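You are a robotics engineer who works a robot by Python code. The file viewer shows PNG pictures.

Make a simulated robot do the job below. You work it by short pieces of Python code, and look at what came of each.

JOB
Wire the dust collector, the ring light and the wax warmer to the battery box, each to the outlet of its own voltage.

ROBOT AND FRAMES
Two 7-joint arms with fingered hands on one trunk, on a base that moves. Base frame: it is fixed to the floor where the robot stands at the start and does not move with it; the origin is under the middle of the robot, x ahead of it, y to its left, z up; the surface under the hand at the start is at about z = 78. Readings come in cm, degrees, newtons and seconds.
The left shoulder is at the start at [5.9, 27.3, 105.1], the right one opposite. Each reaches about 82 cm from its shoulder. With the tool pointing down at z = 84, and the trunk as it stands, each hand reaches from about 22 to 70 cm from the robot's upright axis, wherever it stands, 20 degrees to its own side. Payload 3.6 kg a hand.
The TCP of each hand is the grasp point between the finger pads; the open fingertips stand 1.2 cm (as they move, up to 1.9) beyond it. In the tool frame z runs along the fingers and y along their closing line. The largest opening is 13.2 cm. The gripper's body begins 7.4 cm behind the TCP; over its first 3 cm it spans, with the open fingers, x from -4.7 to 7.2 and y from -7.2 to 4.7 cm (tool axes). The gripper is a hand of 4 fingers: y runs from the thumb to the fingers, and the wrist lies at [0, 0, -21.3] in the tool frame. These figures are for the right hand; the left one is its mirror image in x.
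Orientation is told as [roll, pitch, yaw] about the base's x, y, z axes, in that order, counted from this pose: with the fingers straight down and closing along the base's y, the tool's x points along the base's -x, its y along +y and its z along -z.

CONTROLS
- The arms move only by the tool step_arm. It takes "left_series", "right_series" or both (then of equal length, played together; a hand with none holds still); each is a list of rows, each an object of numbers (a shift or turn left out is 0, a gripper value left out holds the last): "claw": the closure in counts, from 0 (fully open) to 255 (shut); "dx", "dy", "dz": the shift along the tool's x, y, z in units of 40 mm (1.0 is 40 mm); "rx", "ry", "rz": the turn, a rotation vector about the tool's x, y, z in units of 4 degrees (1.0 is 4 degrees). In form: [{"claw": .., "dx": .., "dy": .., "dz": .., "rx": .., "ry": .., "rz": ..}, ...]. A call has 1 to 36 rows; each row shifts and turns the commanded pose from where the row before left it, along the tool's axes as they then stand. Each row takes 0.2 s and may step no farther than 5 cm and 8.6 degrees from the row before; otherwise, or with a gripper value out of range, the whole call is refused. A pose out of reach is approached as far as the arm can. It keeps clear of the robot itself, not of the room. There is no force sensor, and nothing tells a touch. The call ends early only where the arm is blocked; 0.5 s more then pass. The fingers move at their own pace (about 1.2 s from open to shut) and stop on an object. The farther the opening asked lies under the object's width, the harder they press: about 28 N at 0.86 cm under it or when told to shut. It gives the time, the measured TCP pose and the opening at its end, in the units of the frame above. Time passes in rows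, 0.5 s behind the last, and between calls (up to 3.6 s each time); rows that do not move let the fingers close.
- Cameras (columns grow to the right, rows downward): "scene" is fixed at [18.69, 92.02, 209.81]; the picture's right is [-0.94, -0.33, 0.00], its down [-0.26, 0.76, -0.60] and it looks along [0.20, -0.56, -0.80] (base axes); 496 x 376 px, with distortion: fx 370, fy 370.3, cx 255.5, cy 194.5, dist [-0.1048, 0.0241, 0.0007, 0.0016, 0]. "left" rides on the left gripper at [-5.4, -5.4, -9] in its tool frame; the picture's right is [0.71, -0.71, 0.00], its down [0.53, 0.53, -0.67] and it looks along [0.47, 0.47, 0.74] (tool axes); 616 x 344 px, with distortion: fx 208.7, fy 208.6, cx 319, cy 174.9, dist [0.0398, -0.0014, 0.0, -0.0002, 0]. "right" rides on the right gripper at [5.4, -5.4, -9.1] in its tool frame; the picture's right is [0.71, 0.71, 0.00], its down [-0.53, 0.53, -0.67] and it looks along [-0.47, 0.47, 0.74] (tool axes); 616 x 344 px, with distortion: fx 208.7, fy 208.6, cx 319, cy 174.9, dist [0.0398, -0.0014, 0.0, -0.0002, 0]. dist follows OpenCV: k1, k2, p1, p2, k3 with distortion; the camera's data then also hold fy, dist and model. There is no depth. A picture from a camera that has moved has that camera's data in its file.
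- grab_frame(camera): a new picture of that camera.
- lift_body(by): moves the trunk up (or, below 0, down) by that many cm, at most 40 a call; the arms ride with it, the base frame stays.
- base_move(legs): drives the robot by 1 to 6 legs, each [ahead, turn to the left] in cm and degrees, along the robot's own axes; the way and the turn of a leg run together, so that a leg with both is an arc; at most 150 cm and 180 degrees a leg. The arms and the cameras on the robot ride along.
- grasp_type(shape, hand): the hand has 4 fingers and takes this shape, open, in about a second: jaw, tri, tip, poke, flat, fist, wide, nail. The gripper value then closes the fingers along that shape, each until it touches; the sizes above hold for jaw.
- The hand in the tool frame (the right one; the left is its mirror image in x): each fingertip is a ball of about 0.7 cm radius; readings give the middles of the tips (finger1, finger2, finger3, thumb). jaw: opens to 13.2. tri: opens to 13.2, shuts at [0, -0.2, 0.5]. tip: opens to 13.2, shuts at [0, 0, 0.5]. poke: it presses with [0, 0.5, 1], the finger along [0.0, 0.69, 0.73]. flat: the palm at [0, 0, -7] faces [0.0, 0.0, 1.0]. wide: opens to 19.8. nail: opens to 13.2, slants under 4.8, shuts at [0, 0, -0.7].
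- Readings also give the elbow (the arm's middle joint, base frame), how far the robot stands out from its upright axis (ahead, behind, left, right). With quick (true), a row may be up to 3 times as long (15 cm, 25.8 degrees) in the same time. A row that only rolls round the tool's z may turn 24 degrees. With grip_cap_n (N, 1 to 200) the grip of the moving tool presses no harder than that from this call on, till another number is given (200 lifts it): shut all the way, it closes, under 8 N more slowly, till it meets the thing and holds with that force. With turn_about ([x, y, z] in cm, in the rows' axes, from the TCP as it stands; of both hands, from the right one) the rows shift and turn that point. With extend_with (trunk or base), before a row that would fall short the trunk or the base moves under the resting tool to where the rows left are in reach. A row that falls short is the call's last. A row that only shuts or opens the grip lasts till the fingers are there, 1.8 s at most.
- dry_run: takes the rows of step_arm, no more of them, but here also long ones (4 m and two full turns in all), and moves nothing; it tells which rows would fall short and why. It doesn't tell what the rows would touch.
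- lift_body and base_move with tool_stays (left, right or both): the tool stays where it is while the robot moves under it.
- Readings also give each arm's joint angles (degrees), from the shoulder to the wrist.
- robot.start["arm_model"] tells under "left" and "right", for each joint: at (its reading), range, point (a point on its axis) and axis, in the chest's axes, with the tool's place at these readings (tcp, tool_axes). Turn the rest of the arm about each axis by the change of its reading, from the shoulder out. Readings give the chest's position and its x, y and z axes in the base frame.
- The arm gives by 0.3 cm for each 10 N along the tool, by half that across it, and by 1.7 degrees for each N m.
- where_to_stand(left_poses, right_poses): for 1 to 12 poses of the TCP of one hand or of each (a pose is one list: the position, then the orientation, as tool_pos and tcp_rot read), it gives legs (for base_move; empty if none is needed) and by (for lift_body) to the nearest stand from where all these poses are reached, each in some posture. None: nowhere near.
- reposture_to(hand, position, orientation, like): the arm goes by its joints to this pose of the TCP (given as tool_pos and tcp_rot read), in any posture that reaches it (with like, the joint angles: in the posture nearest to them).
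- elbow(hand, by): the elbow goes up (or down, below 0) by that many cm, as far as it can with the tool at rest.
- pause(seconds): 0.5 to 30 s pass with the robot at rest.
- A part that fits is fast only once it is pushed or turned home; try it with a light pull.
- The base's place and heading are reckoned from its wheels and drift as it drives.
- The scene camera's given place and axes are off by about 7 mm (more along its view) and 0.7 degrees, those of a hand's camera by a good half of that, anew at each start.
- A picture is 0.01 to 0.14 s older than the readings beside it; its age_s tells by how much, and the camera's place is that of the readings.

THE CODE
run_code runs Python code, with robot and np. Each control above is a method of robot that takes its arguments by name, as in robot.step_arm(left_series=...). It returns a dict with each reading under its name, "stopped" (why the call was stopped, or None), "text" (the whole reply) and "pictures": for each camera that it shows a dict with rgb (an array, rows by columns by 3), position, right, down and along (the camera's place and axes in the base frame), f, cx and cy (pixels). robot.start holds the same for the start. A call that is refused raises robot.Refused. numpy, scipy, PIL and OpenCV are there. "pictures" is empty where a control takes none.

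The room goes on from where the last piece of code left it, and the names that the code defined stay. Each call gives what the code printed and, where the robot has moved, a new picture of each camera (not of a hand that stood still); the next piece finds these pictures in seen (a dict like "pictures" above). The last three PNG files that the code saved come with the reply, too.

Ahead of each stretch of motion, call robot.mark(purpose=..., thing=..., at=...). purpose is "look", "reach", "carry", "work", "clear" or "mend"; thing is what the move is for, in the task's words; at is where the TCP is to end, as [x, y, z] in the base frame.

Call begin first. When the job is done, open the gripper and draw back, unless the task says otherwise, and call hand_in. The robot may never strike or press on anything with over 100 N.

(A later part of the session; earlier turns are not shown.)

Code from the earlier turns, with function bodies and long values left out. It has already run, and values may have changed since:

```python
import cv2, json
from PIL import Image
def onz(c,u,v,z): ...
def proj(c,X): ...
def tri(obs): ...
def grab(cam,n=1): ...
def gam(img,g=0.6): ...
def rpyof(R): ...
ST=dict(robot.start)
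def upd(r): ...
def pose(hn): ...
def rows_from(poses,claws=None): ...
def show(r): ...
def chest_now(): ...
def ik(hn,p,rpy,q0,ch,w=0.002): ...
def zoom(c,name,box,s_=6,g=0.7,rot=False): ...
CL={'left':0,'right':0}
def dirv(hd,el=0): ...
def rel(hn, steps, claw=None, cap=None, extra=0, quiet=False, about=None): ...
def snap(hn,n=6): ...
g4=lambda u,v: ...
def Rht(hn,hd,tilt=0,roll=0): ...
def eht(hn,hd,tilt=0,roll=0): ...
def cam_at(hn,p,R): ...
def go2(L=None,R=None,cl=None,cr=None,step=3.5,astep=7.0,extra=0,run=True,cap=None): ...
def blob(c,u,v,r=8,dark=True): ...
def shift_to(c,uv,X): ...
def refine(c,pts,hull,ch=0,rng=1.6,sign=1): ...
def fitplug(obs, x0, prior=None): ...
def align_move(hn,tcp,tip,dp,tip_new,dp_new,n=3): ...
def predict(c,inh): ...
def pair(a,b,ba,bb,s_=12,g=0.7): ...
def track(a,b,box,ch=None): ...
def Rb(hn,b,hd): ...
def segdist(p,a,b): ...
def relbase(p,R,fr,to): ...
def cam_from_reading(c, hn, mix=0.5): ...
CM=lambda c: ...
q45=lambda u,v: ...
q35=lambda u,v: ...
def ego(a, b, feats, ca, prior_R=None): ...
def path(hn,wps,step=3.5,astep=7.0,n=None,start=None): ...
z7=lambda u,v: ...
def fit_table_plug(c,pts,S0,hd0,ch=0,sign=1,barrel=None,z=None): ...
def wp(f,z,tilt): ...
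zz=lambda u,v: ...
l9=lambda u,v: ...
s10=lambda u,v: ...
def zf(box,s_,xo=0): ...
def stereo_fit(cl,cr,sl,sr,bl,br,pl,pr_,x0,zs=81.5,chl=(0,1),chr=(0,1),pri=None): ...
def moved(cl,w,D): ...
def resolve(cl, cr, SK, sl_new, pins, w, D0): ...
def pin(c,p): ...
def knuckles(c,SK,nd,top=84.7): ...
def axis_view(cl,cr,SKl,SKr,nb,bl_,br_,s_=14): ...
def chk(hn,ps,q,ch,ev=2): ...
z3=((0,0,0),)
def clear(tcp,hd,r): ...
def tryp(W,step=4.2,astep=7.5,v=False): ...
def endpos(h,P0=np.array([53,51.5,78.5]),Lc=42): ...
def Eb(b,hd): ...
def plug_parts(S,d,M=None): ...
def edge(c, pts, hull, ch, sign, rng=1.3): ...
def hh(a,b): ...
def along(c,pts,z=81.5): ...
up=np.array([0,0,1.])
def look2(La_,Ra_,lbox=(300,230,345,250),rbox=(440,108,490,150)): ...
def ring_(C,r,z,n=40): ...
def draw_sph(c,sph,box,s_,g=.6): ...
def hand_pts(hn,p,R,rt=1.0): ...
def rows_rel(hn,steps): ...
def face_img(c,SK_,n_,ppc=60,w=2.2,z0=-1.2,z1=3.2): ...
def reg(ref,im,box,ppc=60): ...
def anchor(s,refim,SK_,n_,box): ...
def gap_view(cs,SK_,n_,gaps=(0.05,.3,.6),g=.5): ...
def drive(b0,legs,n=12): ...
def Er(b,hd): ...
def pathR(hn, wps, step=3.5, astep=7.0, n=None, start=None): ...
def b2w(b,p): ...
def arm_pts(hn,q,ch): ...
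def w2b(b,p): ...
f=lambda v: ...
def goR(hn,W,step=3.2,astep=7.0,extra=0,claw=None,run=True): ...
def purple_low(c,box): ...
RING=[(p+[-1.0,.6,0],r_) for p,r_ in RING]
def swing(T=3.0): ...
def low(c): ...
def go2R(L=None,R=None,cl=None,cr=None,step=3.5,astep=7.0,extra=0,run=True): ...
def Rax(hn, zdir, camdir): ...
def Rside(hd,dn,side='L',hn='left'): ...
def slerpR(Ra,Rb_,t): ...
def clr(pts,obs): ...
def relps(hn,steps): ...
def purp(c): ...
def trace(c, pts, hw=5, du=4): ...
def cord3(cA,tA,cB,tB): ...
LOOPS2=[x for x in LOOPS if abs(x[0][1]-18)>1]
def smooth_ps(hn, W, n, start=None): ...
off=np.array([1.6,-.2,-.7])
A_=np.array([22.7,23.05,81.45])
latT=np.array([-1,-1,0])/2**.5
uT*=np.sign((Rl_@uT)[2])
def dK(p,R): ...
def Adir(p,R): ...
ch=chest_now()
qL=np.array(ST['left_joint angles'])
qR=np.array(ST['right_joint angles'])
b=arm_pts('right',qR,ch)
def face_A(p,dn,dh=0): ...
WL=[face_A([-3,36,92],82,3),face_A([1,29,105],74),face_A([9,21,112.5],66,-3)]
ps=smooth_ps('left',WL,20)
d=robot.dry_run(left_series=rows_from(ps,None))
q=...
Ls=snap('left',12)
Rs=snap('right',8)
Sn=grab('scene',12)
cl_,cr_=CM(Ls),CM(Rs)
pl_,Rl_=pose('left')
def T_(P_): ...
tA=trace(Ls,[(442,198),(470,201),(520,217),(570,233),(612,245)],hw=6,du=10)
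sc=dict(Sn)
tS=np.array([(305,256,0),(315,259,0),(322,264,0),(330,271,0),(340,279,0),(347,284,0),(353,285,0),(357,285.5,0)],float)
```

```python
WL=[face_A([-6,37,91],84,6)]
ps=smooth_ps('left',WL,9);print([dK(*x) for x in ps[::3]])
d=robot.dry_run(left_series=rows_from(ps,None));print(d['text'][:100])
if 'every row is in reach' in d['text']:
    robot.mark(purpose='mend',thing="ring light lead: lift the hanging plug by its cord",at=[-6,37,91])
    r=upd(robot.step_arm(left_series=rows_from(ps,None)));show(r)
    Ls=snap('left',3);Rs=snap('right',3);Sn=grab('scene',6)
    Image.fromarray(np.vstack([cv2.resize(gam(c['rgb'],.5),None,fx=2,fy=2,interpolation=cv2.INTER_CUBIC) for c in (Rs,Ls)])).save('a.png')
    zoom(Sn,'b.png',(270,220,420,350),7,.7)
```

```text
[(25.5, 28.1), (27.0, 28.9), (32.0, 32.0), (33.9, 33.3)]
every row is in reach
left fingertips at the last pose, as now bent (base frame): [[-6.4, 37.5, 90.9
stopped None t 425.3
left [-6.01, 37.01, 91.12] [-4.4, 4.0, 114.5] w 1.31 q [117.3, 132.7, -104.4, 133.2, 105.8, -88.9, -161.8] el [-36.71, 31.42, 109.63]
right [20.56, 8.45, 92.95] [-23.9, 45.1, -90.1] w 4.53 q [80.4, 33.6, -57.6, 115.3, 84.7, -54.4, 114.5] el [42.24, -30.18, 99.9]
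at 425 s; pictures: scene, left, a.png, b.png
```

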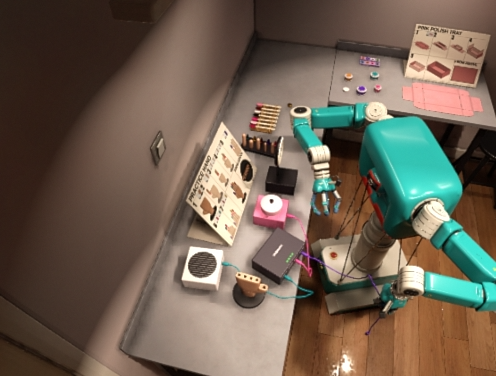

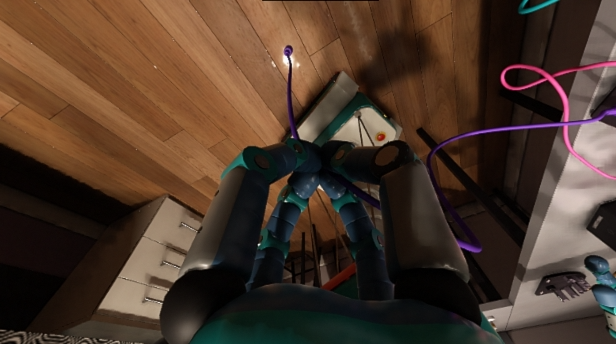

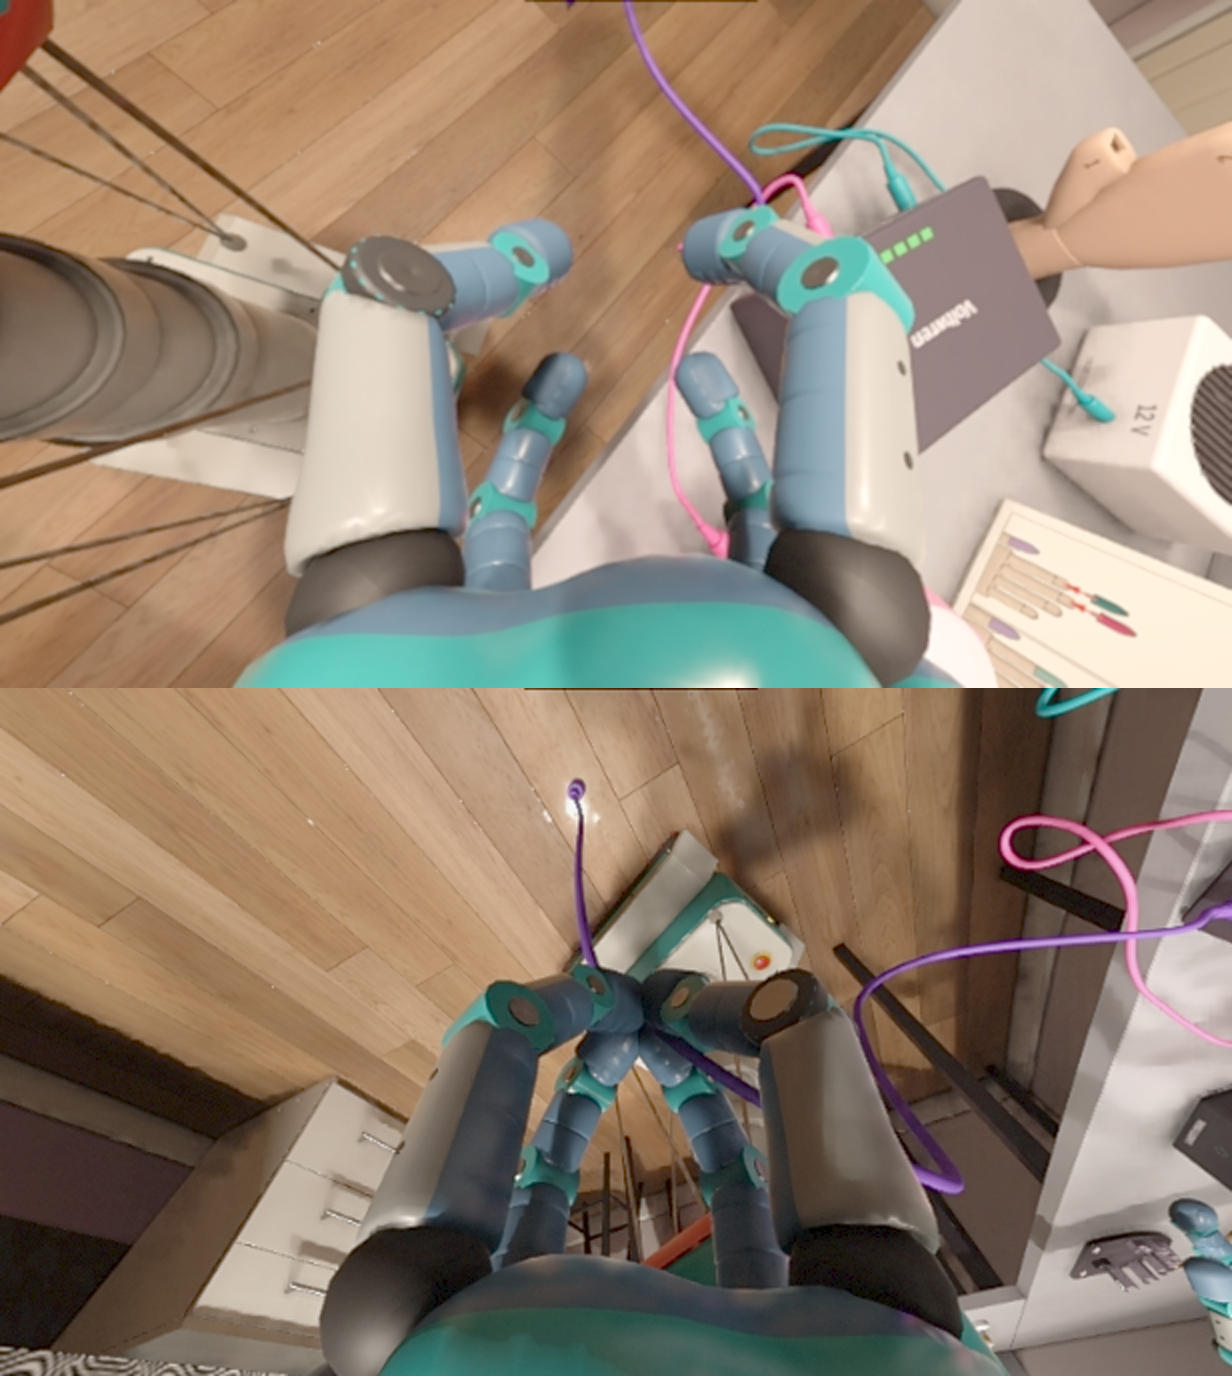

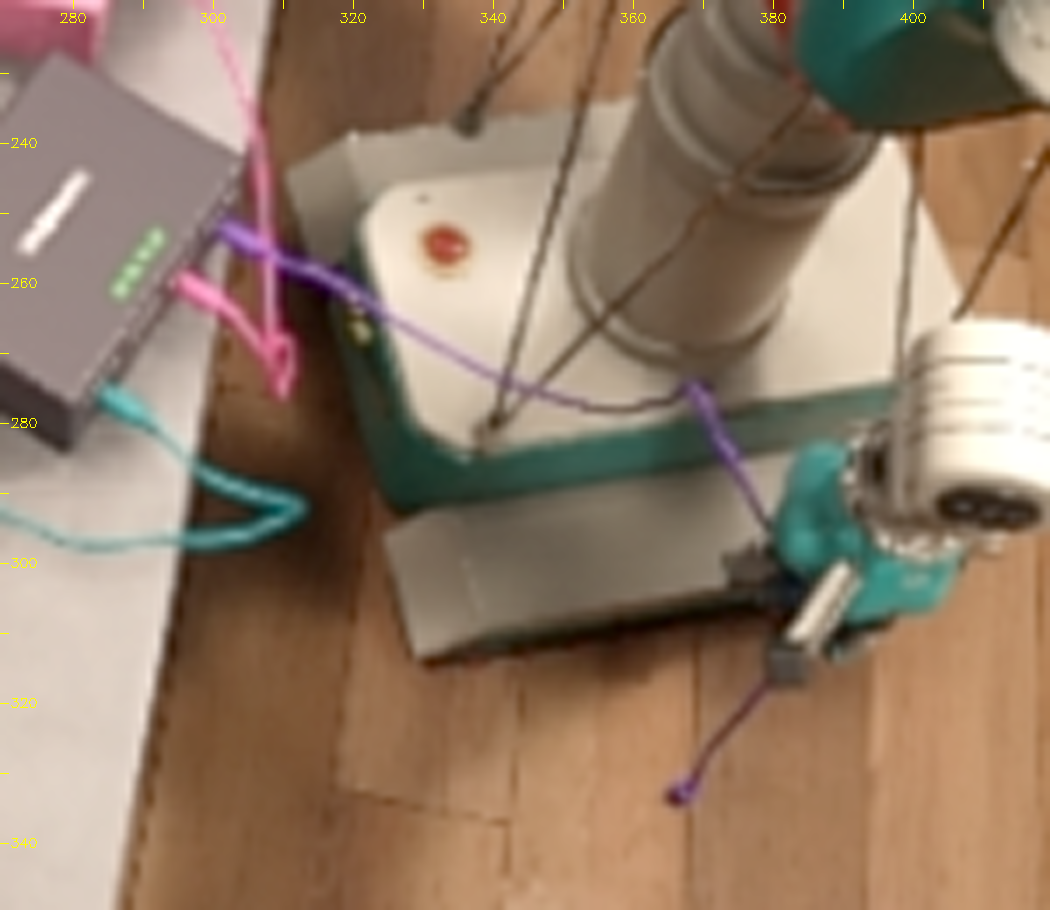

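```python
ch=chest_now();qL=np.array(ST['left_joint angles']);qR=np.array(ST['right_joint angles'])
WL=[face_A([-1.5,30,104.5],76,2),face_A([9,21,113.5],67,-3)]
pl=smooth_ps('left',WL,16)
Rh_=Rside(118,12,'T','right');Gh=np.array([9,21,88.5]);pr=smooth_ps('right',[(Gh-9*Rh_[:,2],Rh_)],16)
q1,q2=qL.copy(),qR.copy()
for i,((p,R),(pp,RR)) in enumerate(zip(pl,pr)):
    q1,e1,el1=ik('left',p,rpyof(R),q1,ch);q2,e2,el2=ik('right',pp,rpyof(RR),q2,ch)
    if i%2==0: print(i,dK(p,R),np.round(q1),e1,'|',np.round(q2),np.round(el2),e2,hh(arm_pts('right',q2,ch),RING)[0])
cs=list(np.linspace(165,180,17))
kw=dict(left_series=rows_from(pl,None),right_series=rows_from(pr,cs))
d=robot.dry_run(**kw);print(d['text'][:100])
if 'every row is in reach' in d['text']:
    robot.mark(purpose='mend',thing="ring light lead: offer the hanging plug to the right hand",at=[9,21,113.5])
    r=upd(robot.step_arm(**kw));show(r);CL['right']=180
    Ls=snap('left',2);Rs=snap('right',2);Sn=grab('scene',4)
    Image.fromarray(np.vstack([cv2.resize(gam(c['rgb'],.6),None,fx=2,fy=2,interpolation=cv2.INTER_CUBIC) for c in (Rs,Ls)])).save('a.png')
    zoom(Sn,'b.png',(270,170,400,300),7,.7)
```

```text
0 (33.9, 33.4) [ 117.  132. -105.  133.  105.  -88. -162.] 0.0 | [ 80.  34. -58. 115.  85. -54. 114.] [ 42. -30. 100.] 0.0 4.77
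2 (34.1, 33.4) [ 118.  132. -104.  133.  106.  -89. -161.] 0.0 | [ 80.  33. -58. 115.  84. -54. 115.] [ 42. -30. 100.] 0.0 4.79
4 (35.1, 33.4) [ 120.  132. -100.  133.  110.  -93. -159.] 0.0 | [ 78.  33. -58. 116.  82. -52. 117.] [ 42. -30.  99.] 0.0 4.92
6 (36.9, 33.7) [ 125.  129.  -94.  133.  118.  -98. -150.] 0.0 | [ 75.  31. -58. 117.  78. -47. 122.] [ 42. -30.  97.] 0.0 5.36
8 (39.3, 34.2) [ 132.  121.  -87.  131.  127.  -99. -135.] 0.0 | [ 71.  28. -59. 117.  70. -42. 130.] [ 41. -30.  94.] 0.0 6.48
10 (41.0, 34.5) [ 137.  111.  -83.  129.  130.  -97. -117.] 0.0 | [ 66.  25. -60. 118.  61. -37. 138.] [ 39. -30.  91.] 0.0 8.22
12 (42.0, 34.7) [ 139.  101.  -80.  127.  129.  -94. -102.] 0.0 | [ 61.  22. -60. 117.  53. -34. 144.] [ 38. -29.  88.] 0.0 10.2
14 (42.5, 34.9) [140.  95. -80. 126. 127. -92. -94.] 0.0 | [ 58.  20. -60. 117.  49. -33. 146.] [ 37. -29.  86.] 0.0 11.33
16 (42.6, 34.9) [140.  94. -80. 125. 127. -92. -92.] 0.0 | [ 58.  19. -60. 117.  49. -33. 147.] [ 36. -29.  86.] 0.0 11.45
every row is in reach
left fingertips at the last pose, as now bent (base frame): [[8.6, 21.5, 113.2
stopped None t 429.6
left [8.91, 21.05, 113.57] [-16.9, 16.0, 138.4] w 1.3 q [137.8, 94.0, -76.4, 125.1, 127.1, -93.0, -91.4] el [-20.12, 36.25, 121.74]
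right [12.98, 13.34, 90.4] [-73.3, 43.6, -140.1] w 3.92 q [55.0, 17.3, -57.1, 117.3, 50.5, -36.7, 142.0] el [35.01, -29.24, 84.53]
at 430 s; pictures: scene, right, left, a.png, b.png
```

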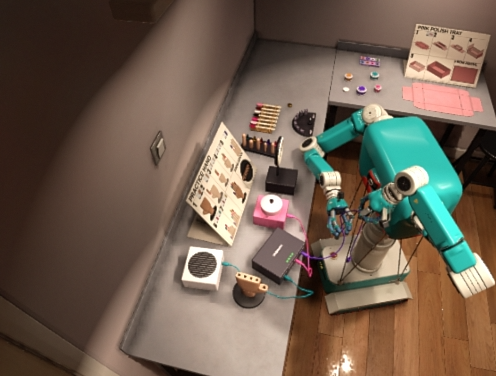

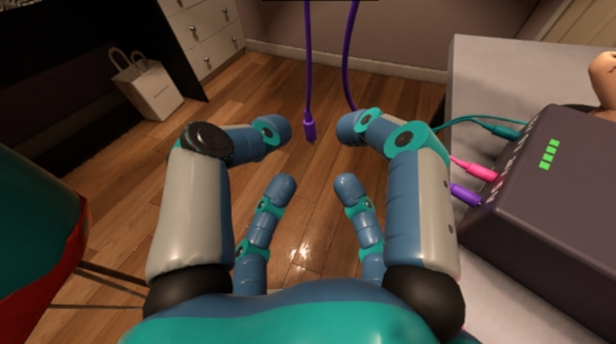

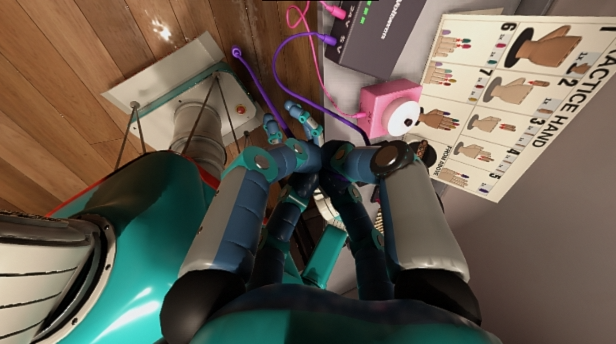

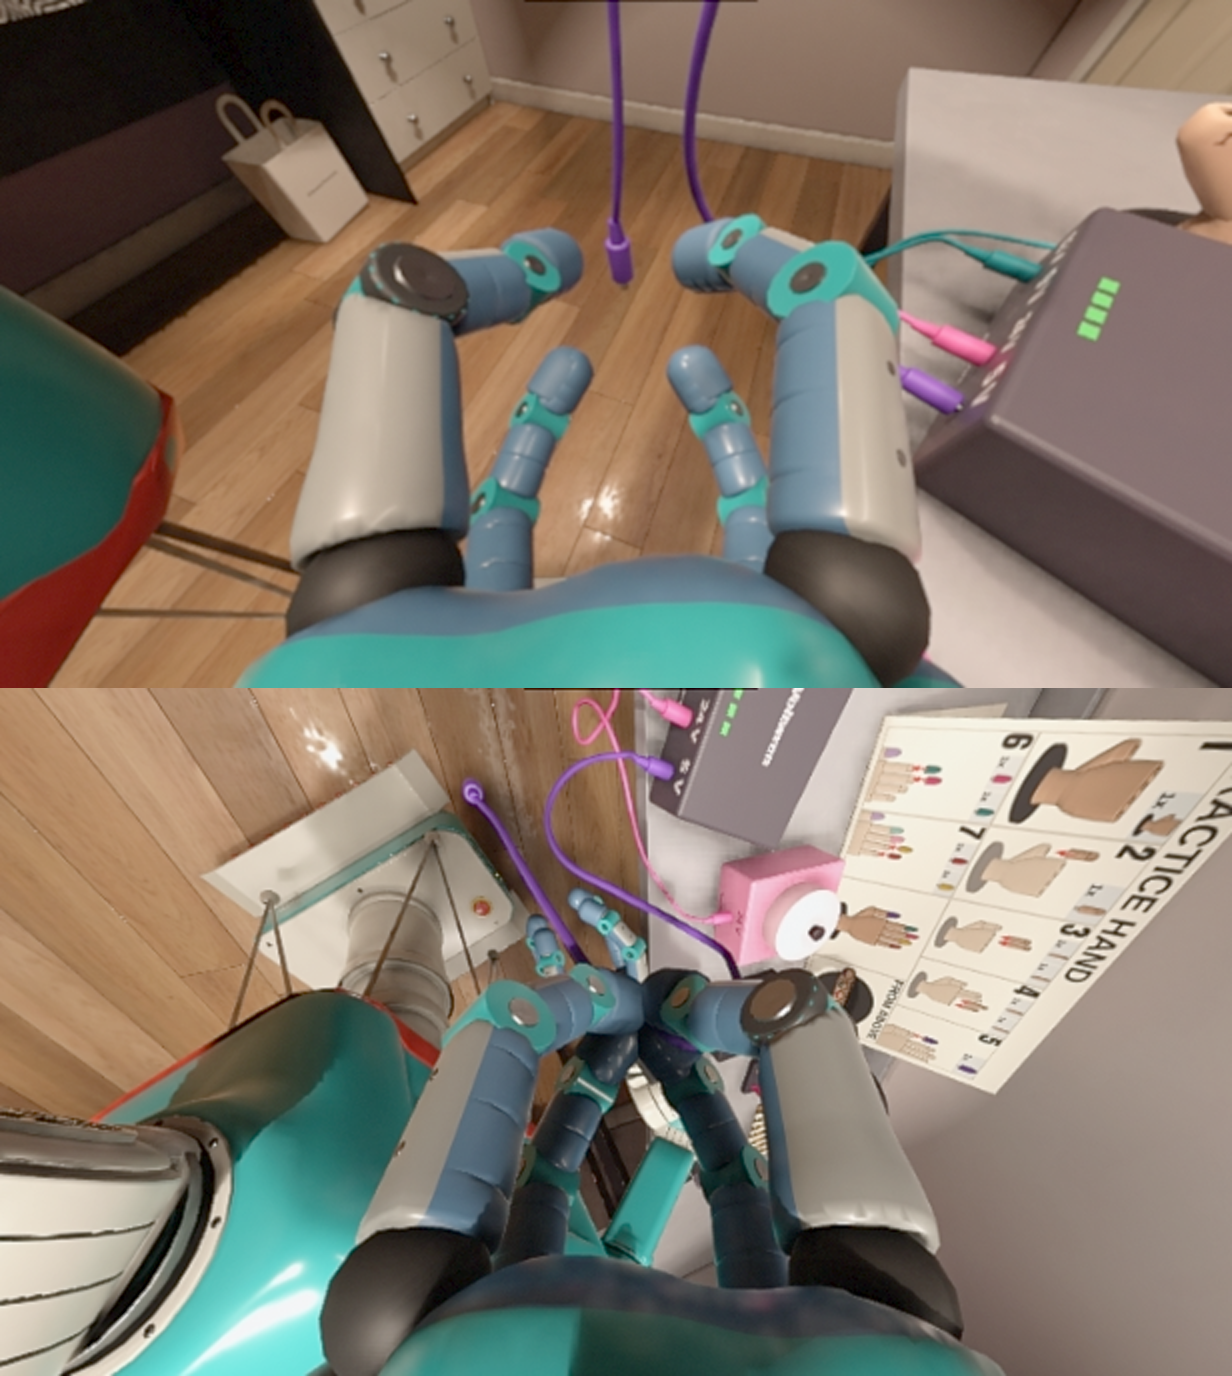

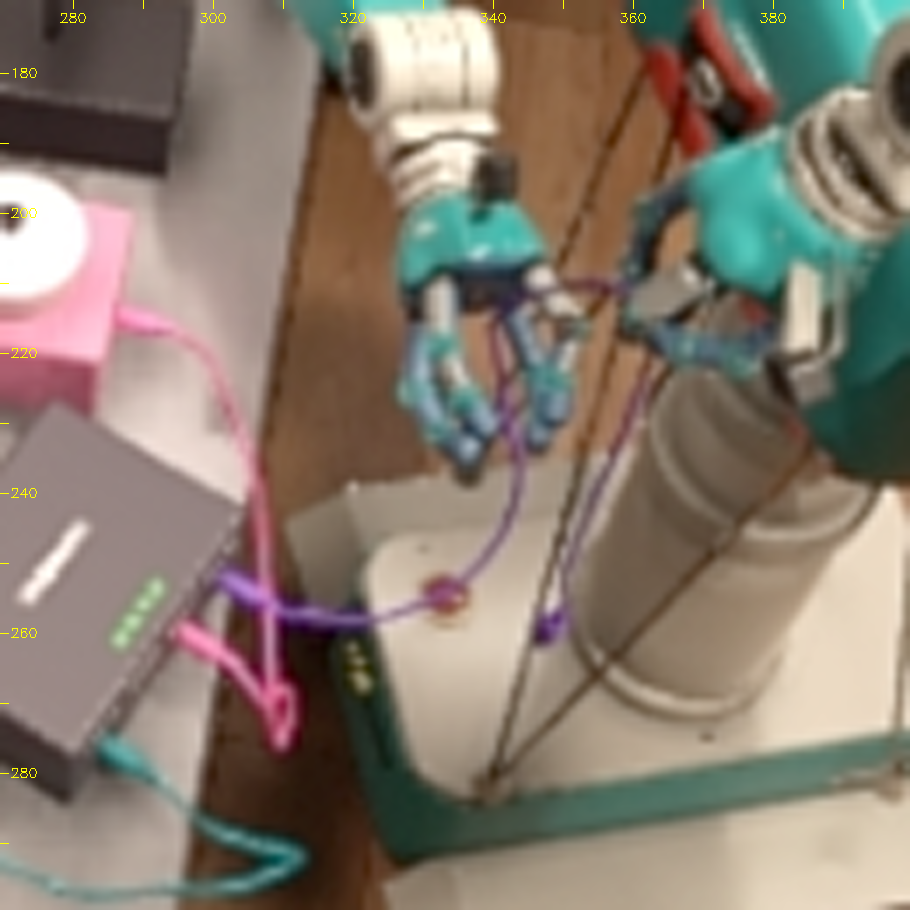

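```python
Ls=snap('left',10);Rs=snap('right',10)
zoom(Rs,'a.png',(280,90,340,155),15,.5)
zoom(Ls,'b.png',(215,30,275,85),15,.5)
zoom(Rs,'c.png',(435,110,545,220),10,.6)
```

```text
at 430 s; pictures: a.png, b.png, c.png
```

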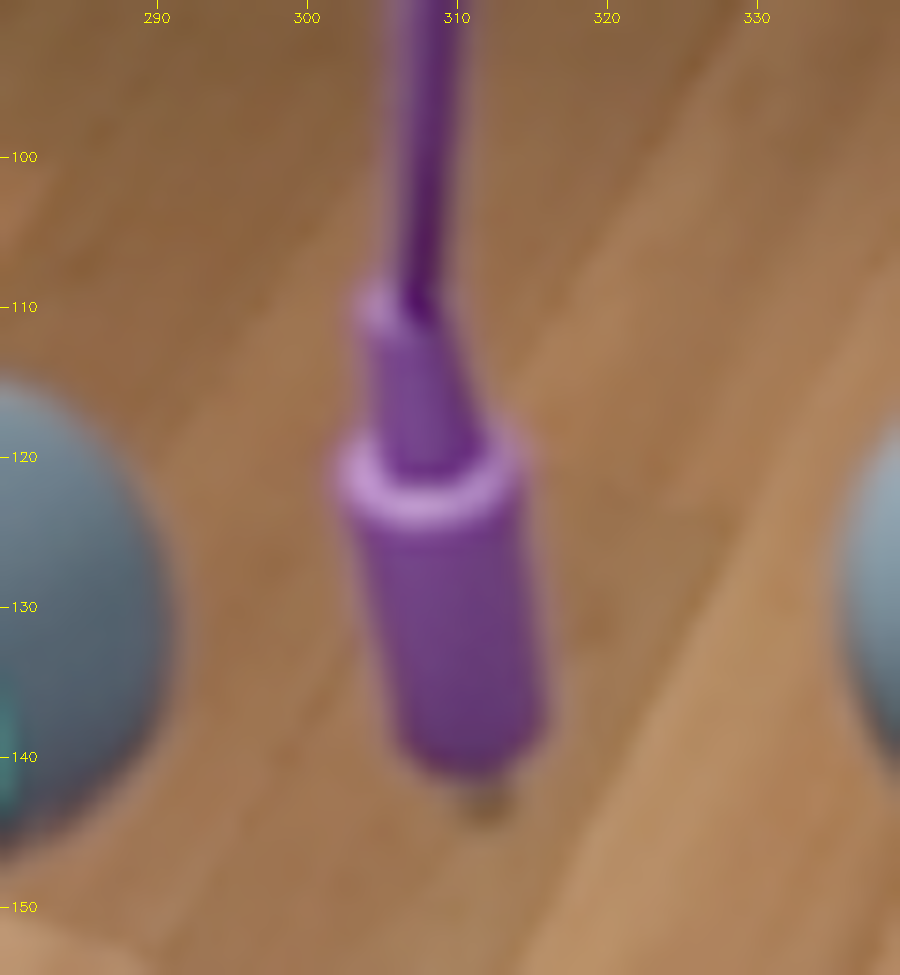

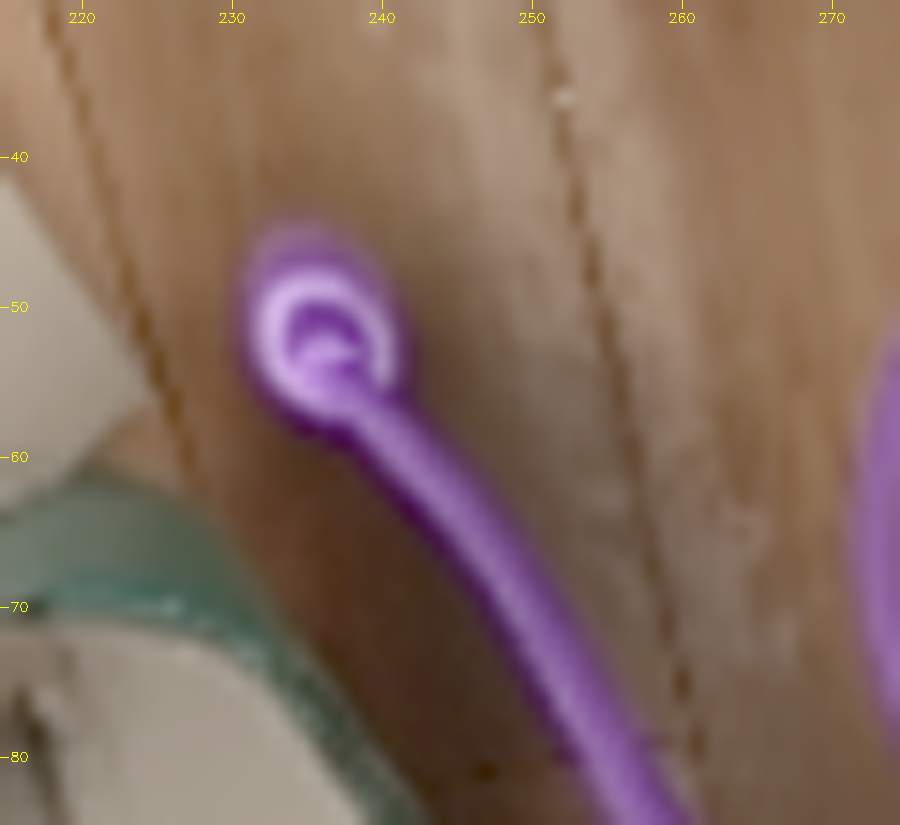

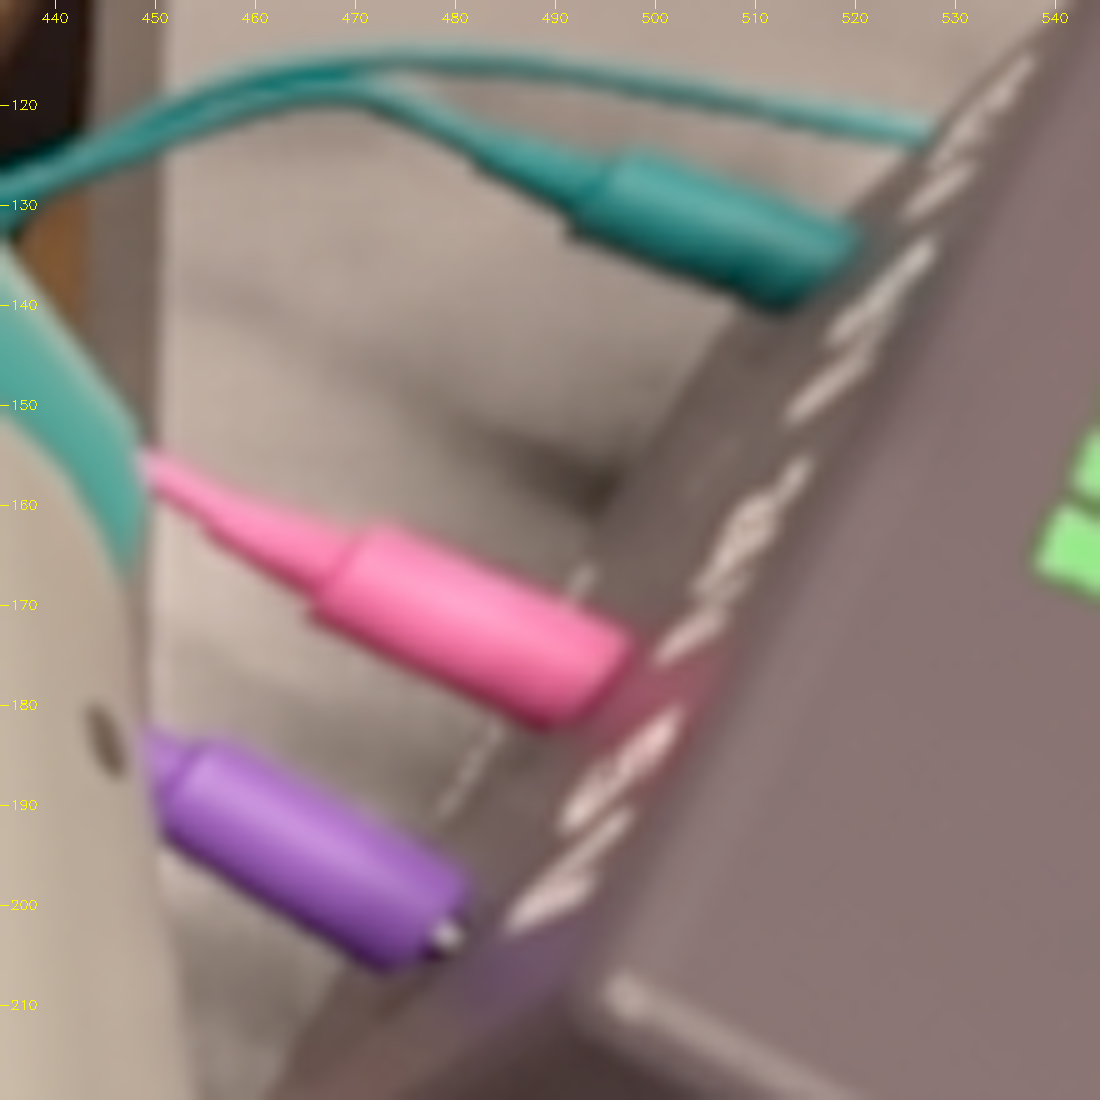

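```python
cl_,cr_=CM(Ls),CM(Rs)
S_,e=tri([(cr_,308.5,120.7),(cl_,236.2,52.3)]);print(S_,e)
F_,e=tri([(cr_,311.2,137.7),(cl_,235.0,48.8)]);print(F_,e,F_-S_,np.linalg.norm(F_-S_))
pr_,Rr_=pose('right');print(np.round(proj(cl_,pr_+Rs['tips']@Rr_.T),1))
zoom(Ls,'a.png',(250,85,330,150),12,.6)
```

```text
[ 7.86 21.28 85.8 ] [0.05, 0.05]
[ 8.01 21.32 83.51] [0.01, 0.01] [ 0.15  0.03 -2.29] 2.2968717803381975
[[292.4 110.2]
 [287.7 105.2]
 [268.2 117.1]
 [271.5 122.7]]
at 430 s; pictures: a.png
```

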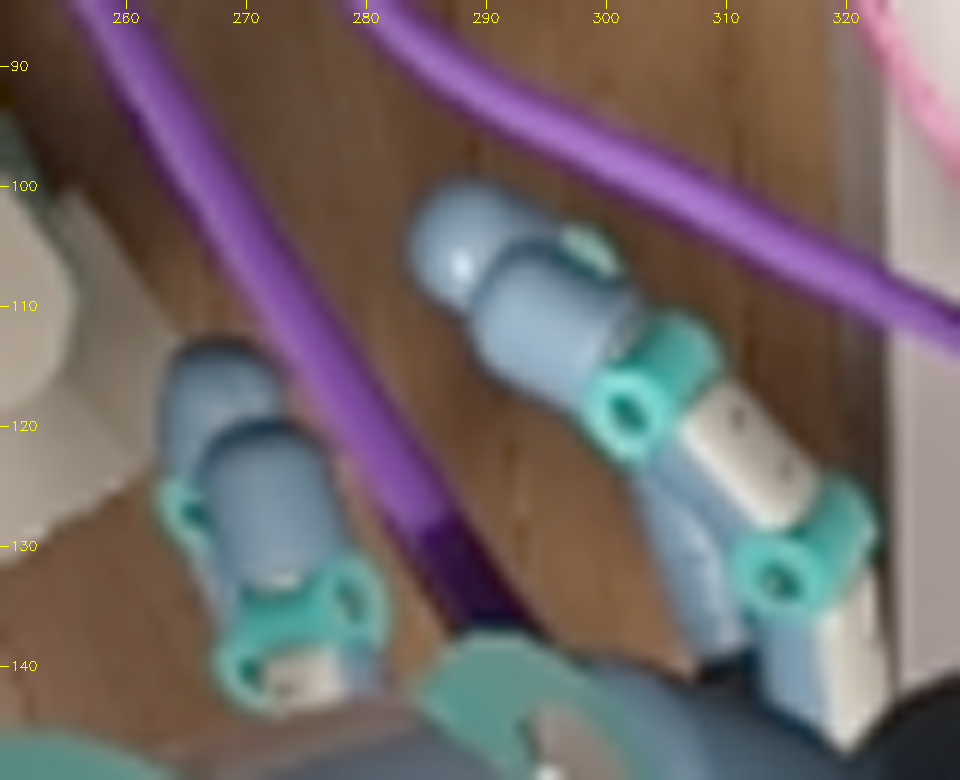

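```python
robot.mark(purpose='reach',thing='ring light lead: free plug',at=[8.0,21.0,87.5])
r=upd(robot.elbow(hand='right',by=9));show(r)
dB=(F_-S_)/np.linalg.norm(F_-S_)
Rg2=Rax('right',dirv(118,-8),-dB);G2=S_-1.6*dB-0.3*Rg2[:,2];print(G2)
r=goR('right',[(G2-3*Rg2[:,2],Rg2),(G2,Rg2)],step=2.4,claw=195,extra=1)
Lt_=snap('left',6);Rt_=snap('right',6)
zoom(Rt_,'a.png',(260,100,380,230),8,.5)
zoom(Lt_,'b.png',(205,25,285,100),12,.55)
```

```text
stopped None t 430.7
left [8.72, 20.85, 113.61] [-17.0, 16.0, 138.4] w 1.3 q [137.8, 94.0, -76.4, 125.0, 127.1, -93.0, -91.4] el [-20.46, 36.19, 121.6]
right [12.96, 13.3, 90.41] [-73.5, 43.3, -140.3] w 3.9 q [69.8, 24.9, -70.6, 117.7, 35.8, -23.6, 169.5] el [39.89, -28.51, 92.0]
[ 7.9  21.   87.44]
stopped None t 432.2
left [8.72, 20.9, 113.63] [-16.9, 16.0, 138.4] w 1.3 q [137.9, 93.9, -76.3, 124.9, 127.2, -93.2, -91.5] el [-20.25, 35.93, 121.53]
right [8.25, 20.97, 87.33] [-77.7, 48.2, -143.1] w 3.06 q [60.4, 5.0, -67.1, 99.5, 36.9, -23.3, 148.0] el [32.05, -22.5, 85.45]
at 432 s; pictures: scene, right, a.png, b.png
```

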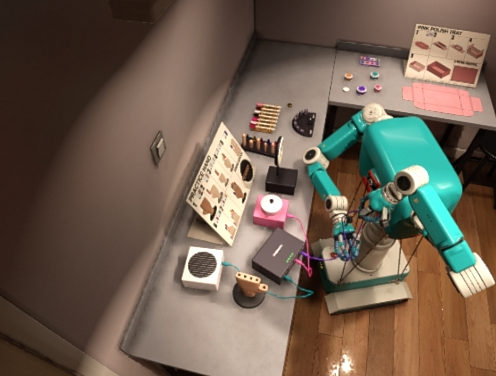

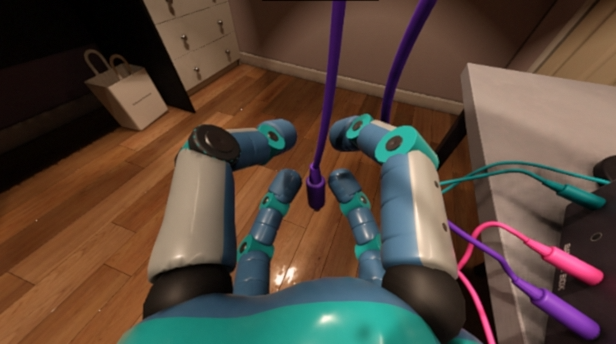

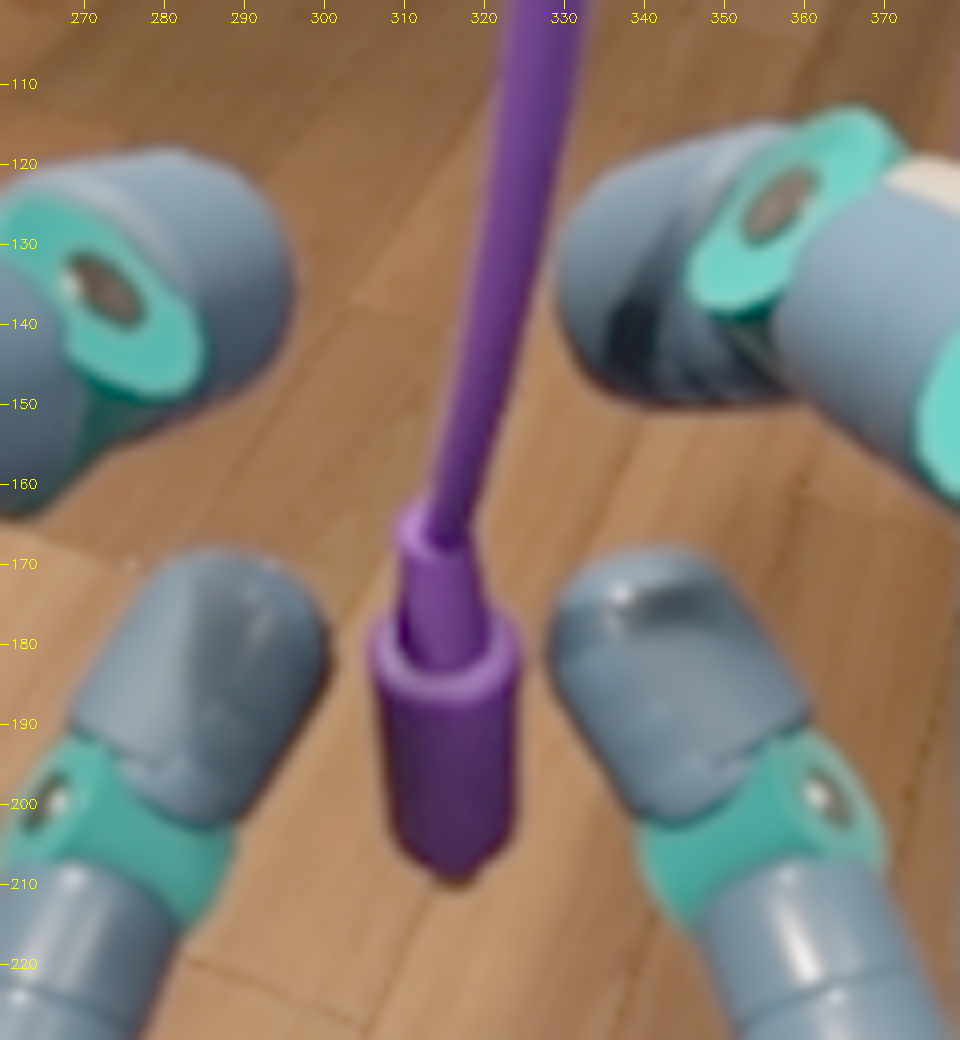

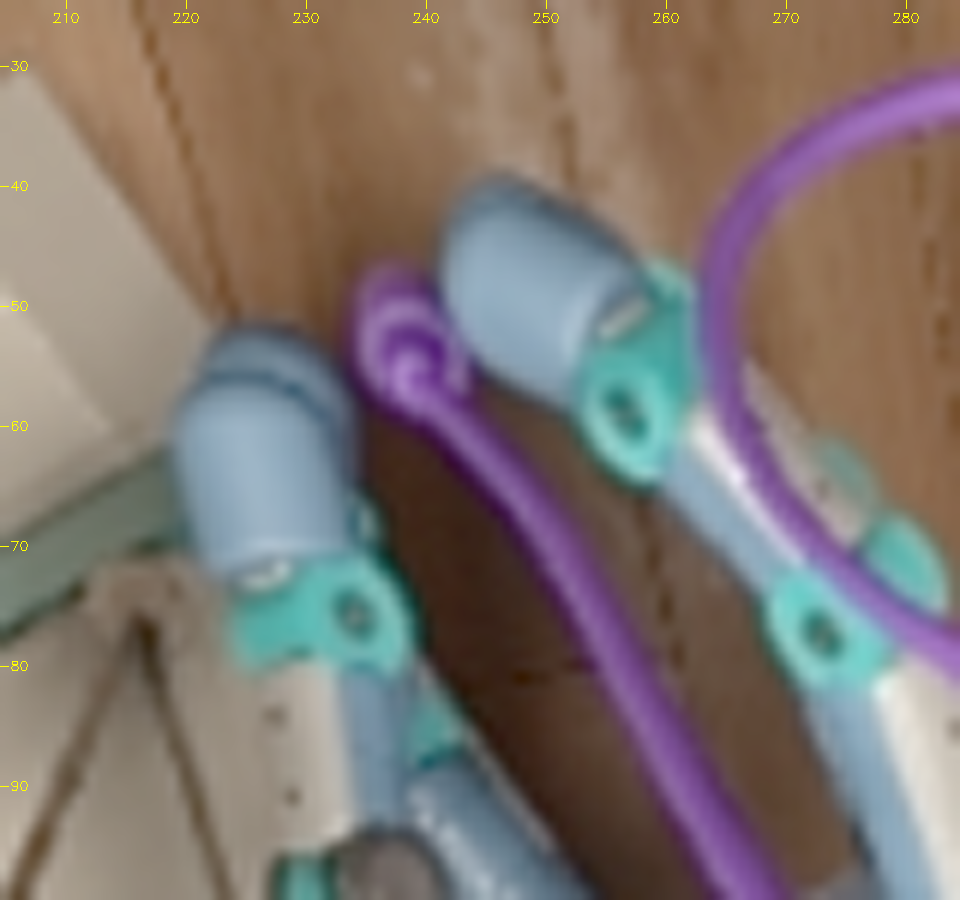

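```python
cl_,cr_=CM(Lt_),CM(Rt_);pr_,Rr_=pose('right')
camT=np.array([1,-1,0])/2**.5;sideT=np.array([1,1,0])/2**.5
def TR(P_,p=None,R=None):
    p,R=(pr_,Rr_) if p is None else (p,R);v=R.T@(P_-p);return np.round([-v@camT,v@sideT,v[2]],2)
S2,e=tri([(cr_,315,181),(cl_,238.8,54.3)]);F2,e2=tri([(cr_,315.9,203.2),(cl_,237.6,50.8)])
print('ahead, side, depth',TR(S2),e,TR(F2),e2,np.linalg.norm(F2-S2))
print(np.round(proj(cl_,pr_+Rt_['tips']@Rr_.T),1),np.round(proj(cr_,pr_+Rt_['tips']@Rr_.T),1),Rt_['tips'])
```

```text
ahead, side, depth [ 1.41 -0.08  0.31] [0.04, 0.04] [ 3.81 -0.1   0.57] [0.06, 0.06] 2.4144128543132335
[[248.5  48.8]
 [248.5  46.8]
 [229.1  57.8]
 [227.7  60.6]] [[344.1 136.3]
 [341.6 180.3]
 [290.5 179.7]
 [284.1 137. ]] [[ 2.23 -0.05  0.53]
 [ 0.05  2.23  0.49]
 [-2.16 -0.07  0.52]
 [-0.01 -2.26  0.54]]
at 432 s; pictures: none, as the robot has not moved
```

```python
r=rel('right',[(0.2*up-0.1*Rr_[:,2],),z3,z3,z3,z3],claw=[201,210,221,235,255],cap=15,extra=1)
Lu=snap('left',6);Ru=snap('right',6)
zoom(Ru,'a.png',(260,100,380,230),8,.5)
zoom(Lu,'b.png',(205,25,285,100),12,.55)
```

```text
stopped None t 434.7 right [8.15, 20.96, 87.58] [-77.7, 48.3, -143.2] w 0.54 [[0.88, 0.04, 0.45], [0.03, 0.91, 0.51], [-0.91, -0.02, 0.64], [-0.02, -0.88, 0.47]]
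at 435 s; pictures: scene, right, a.png, b.png
```

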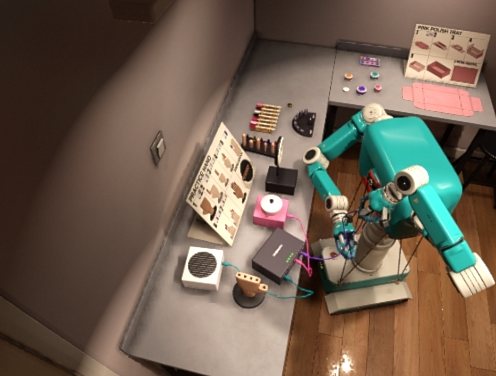

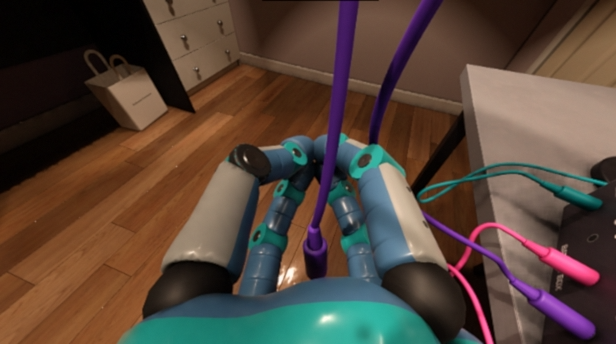

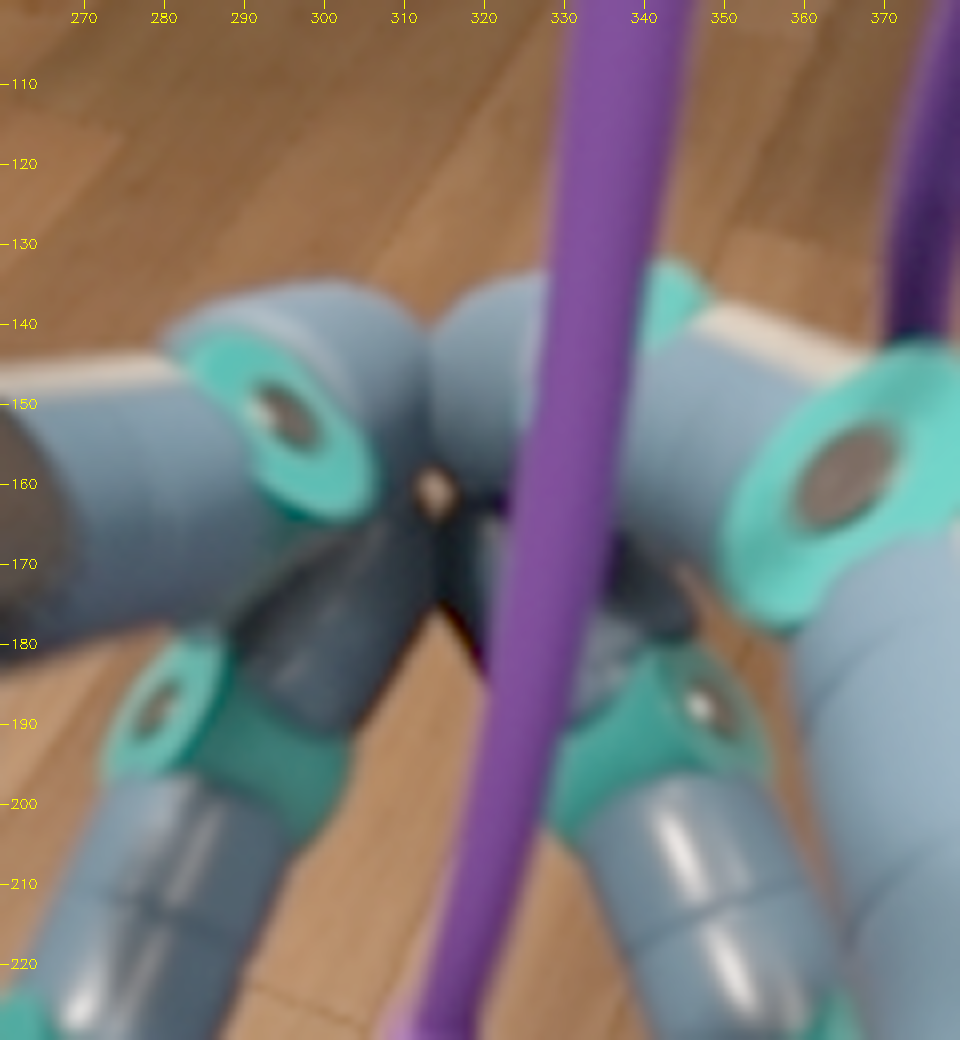

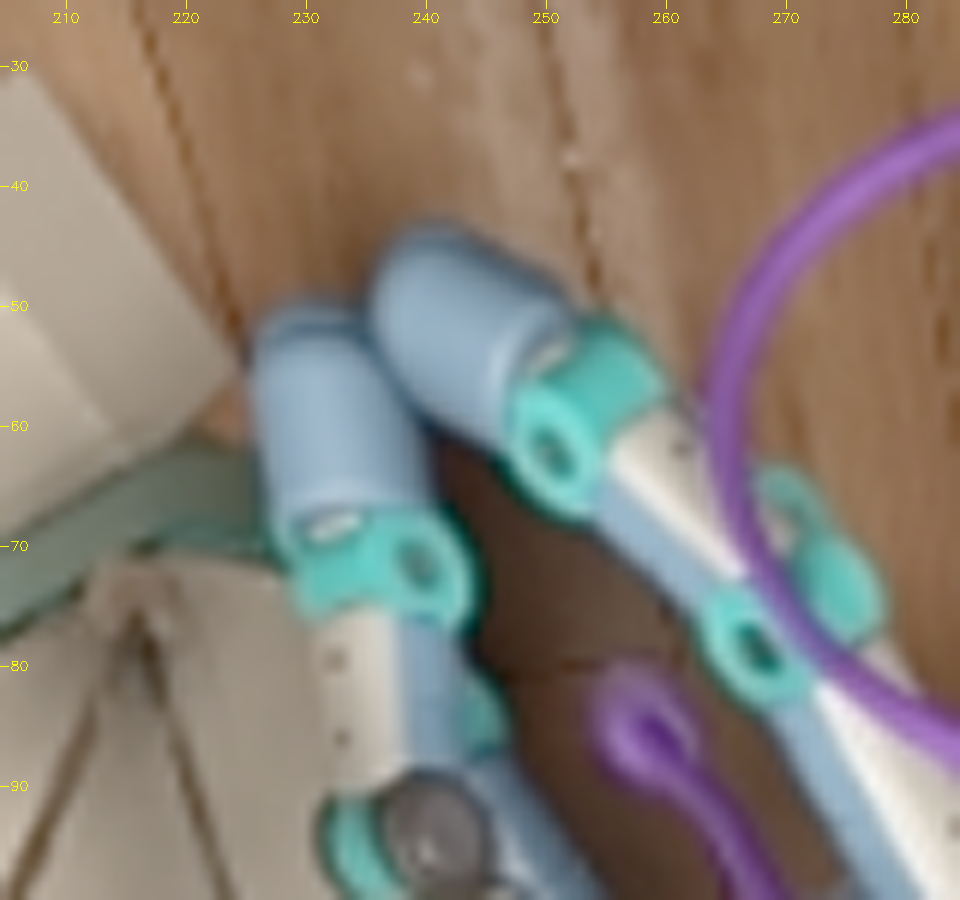

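```python
robot.mark(purpose='mend',thing='ring light lead: grip the free plug again',at=[8.2,20.8,87.6])
r=rel('right',[z3,(-0.1*Rr_[:,2],),(-0.1*Rr_[:,2],)],claw=[225,203,198],extra=4)
fr=[snap('right',1) for i in range(3)]
Lu=snap('left',6);Ru=snap('right',6)
zoom(Ru,'a.png',(260,100,380,230),8,.5)
zoom(Lu,'b.png',(205,25,285,100),12,.55)
```

```text
stopped None t 436.9 right [8.26, 20.79, 87.67] [-77.7, 48.3, -143.2] w 2.98 [[2.25, 0.06, 0.54], [0.04, 2.1, 0.47], [-2.15, 0.05, 0.53], [0.04, -2.16, 0.5]]
at 437 s; pictures: scene, right, a.png, b.png
```

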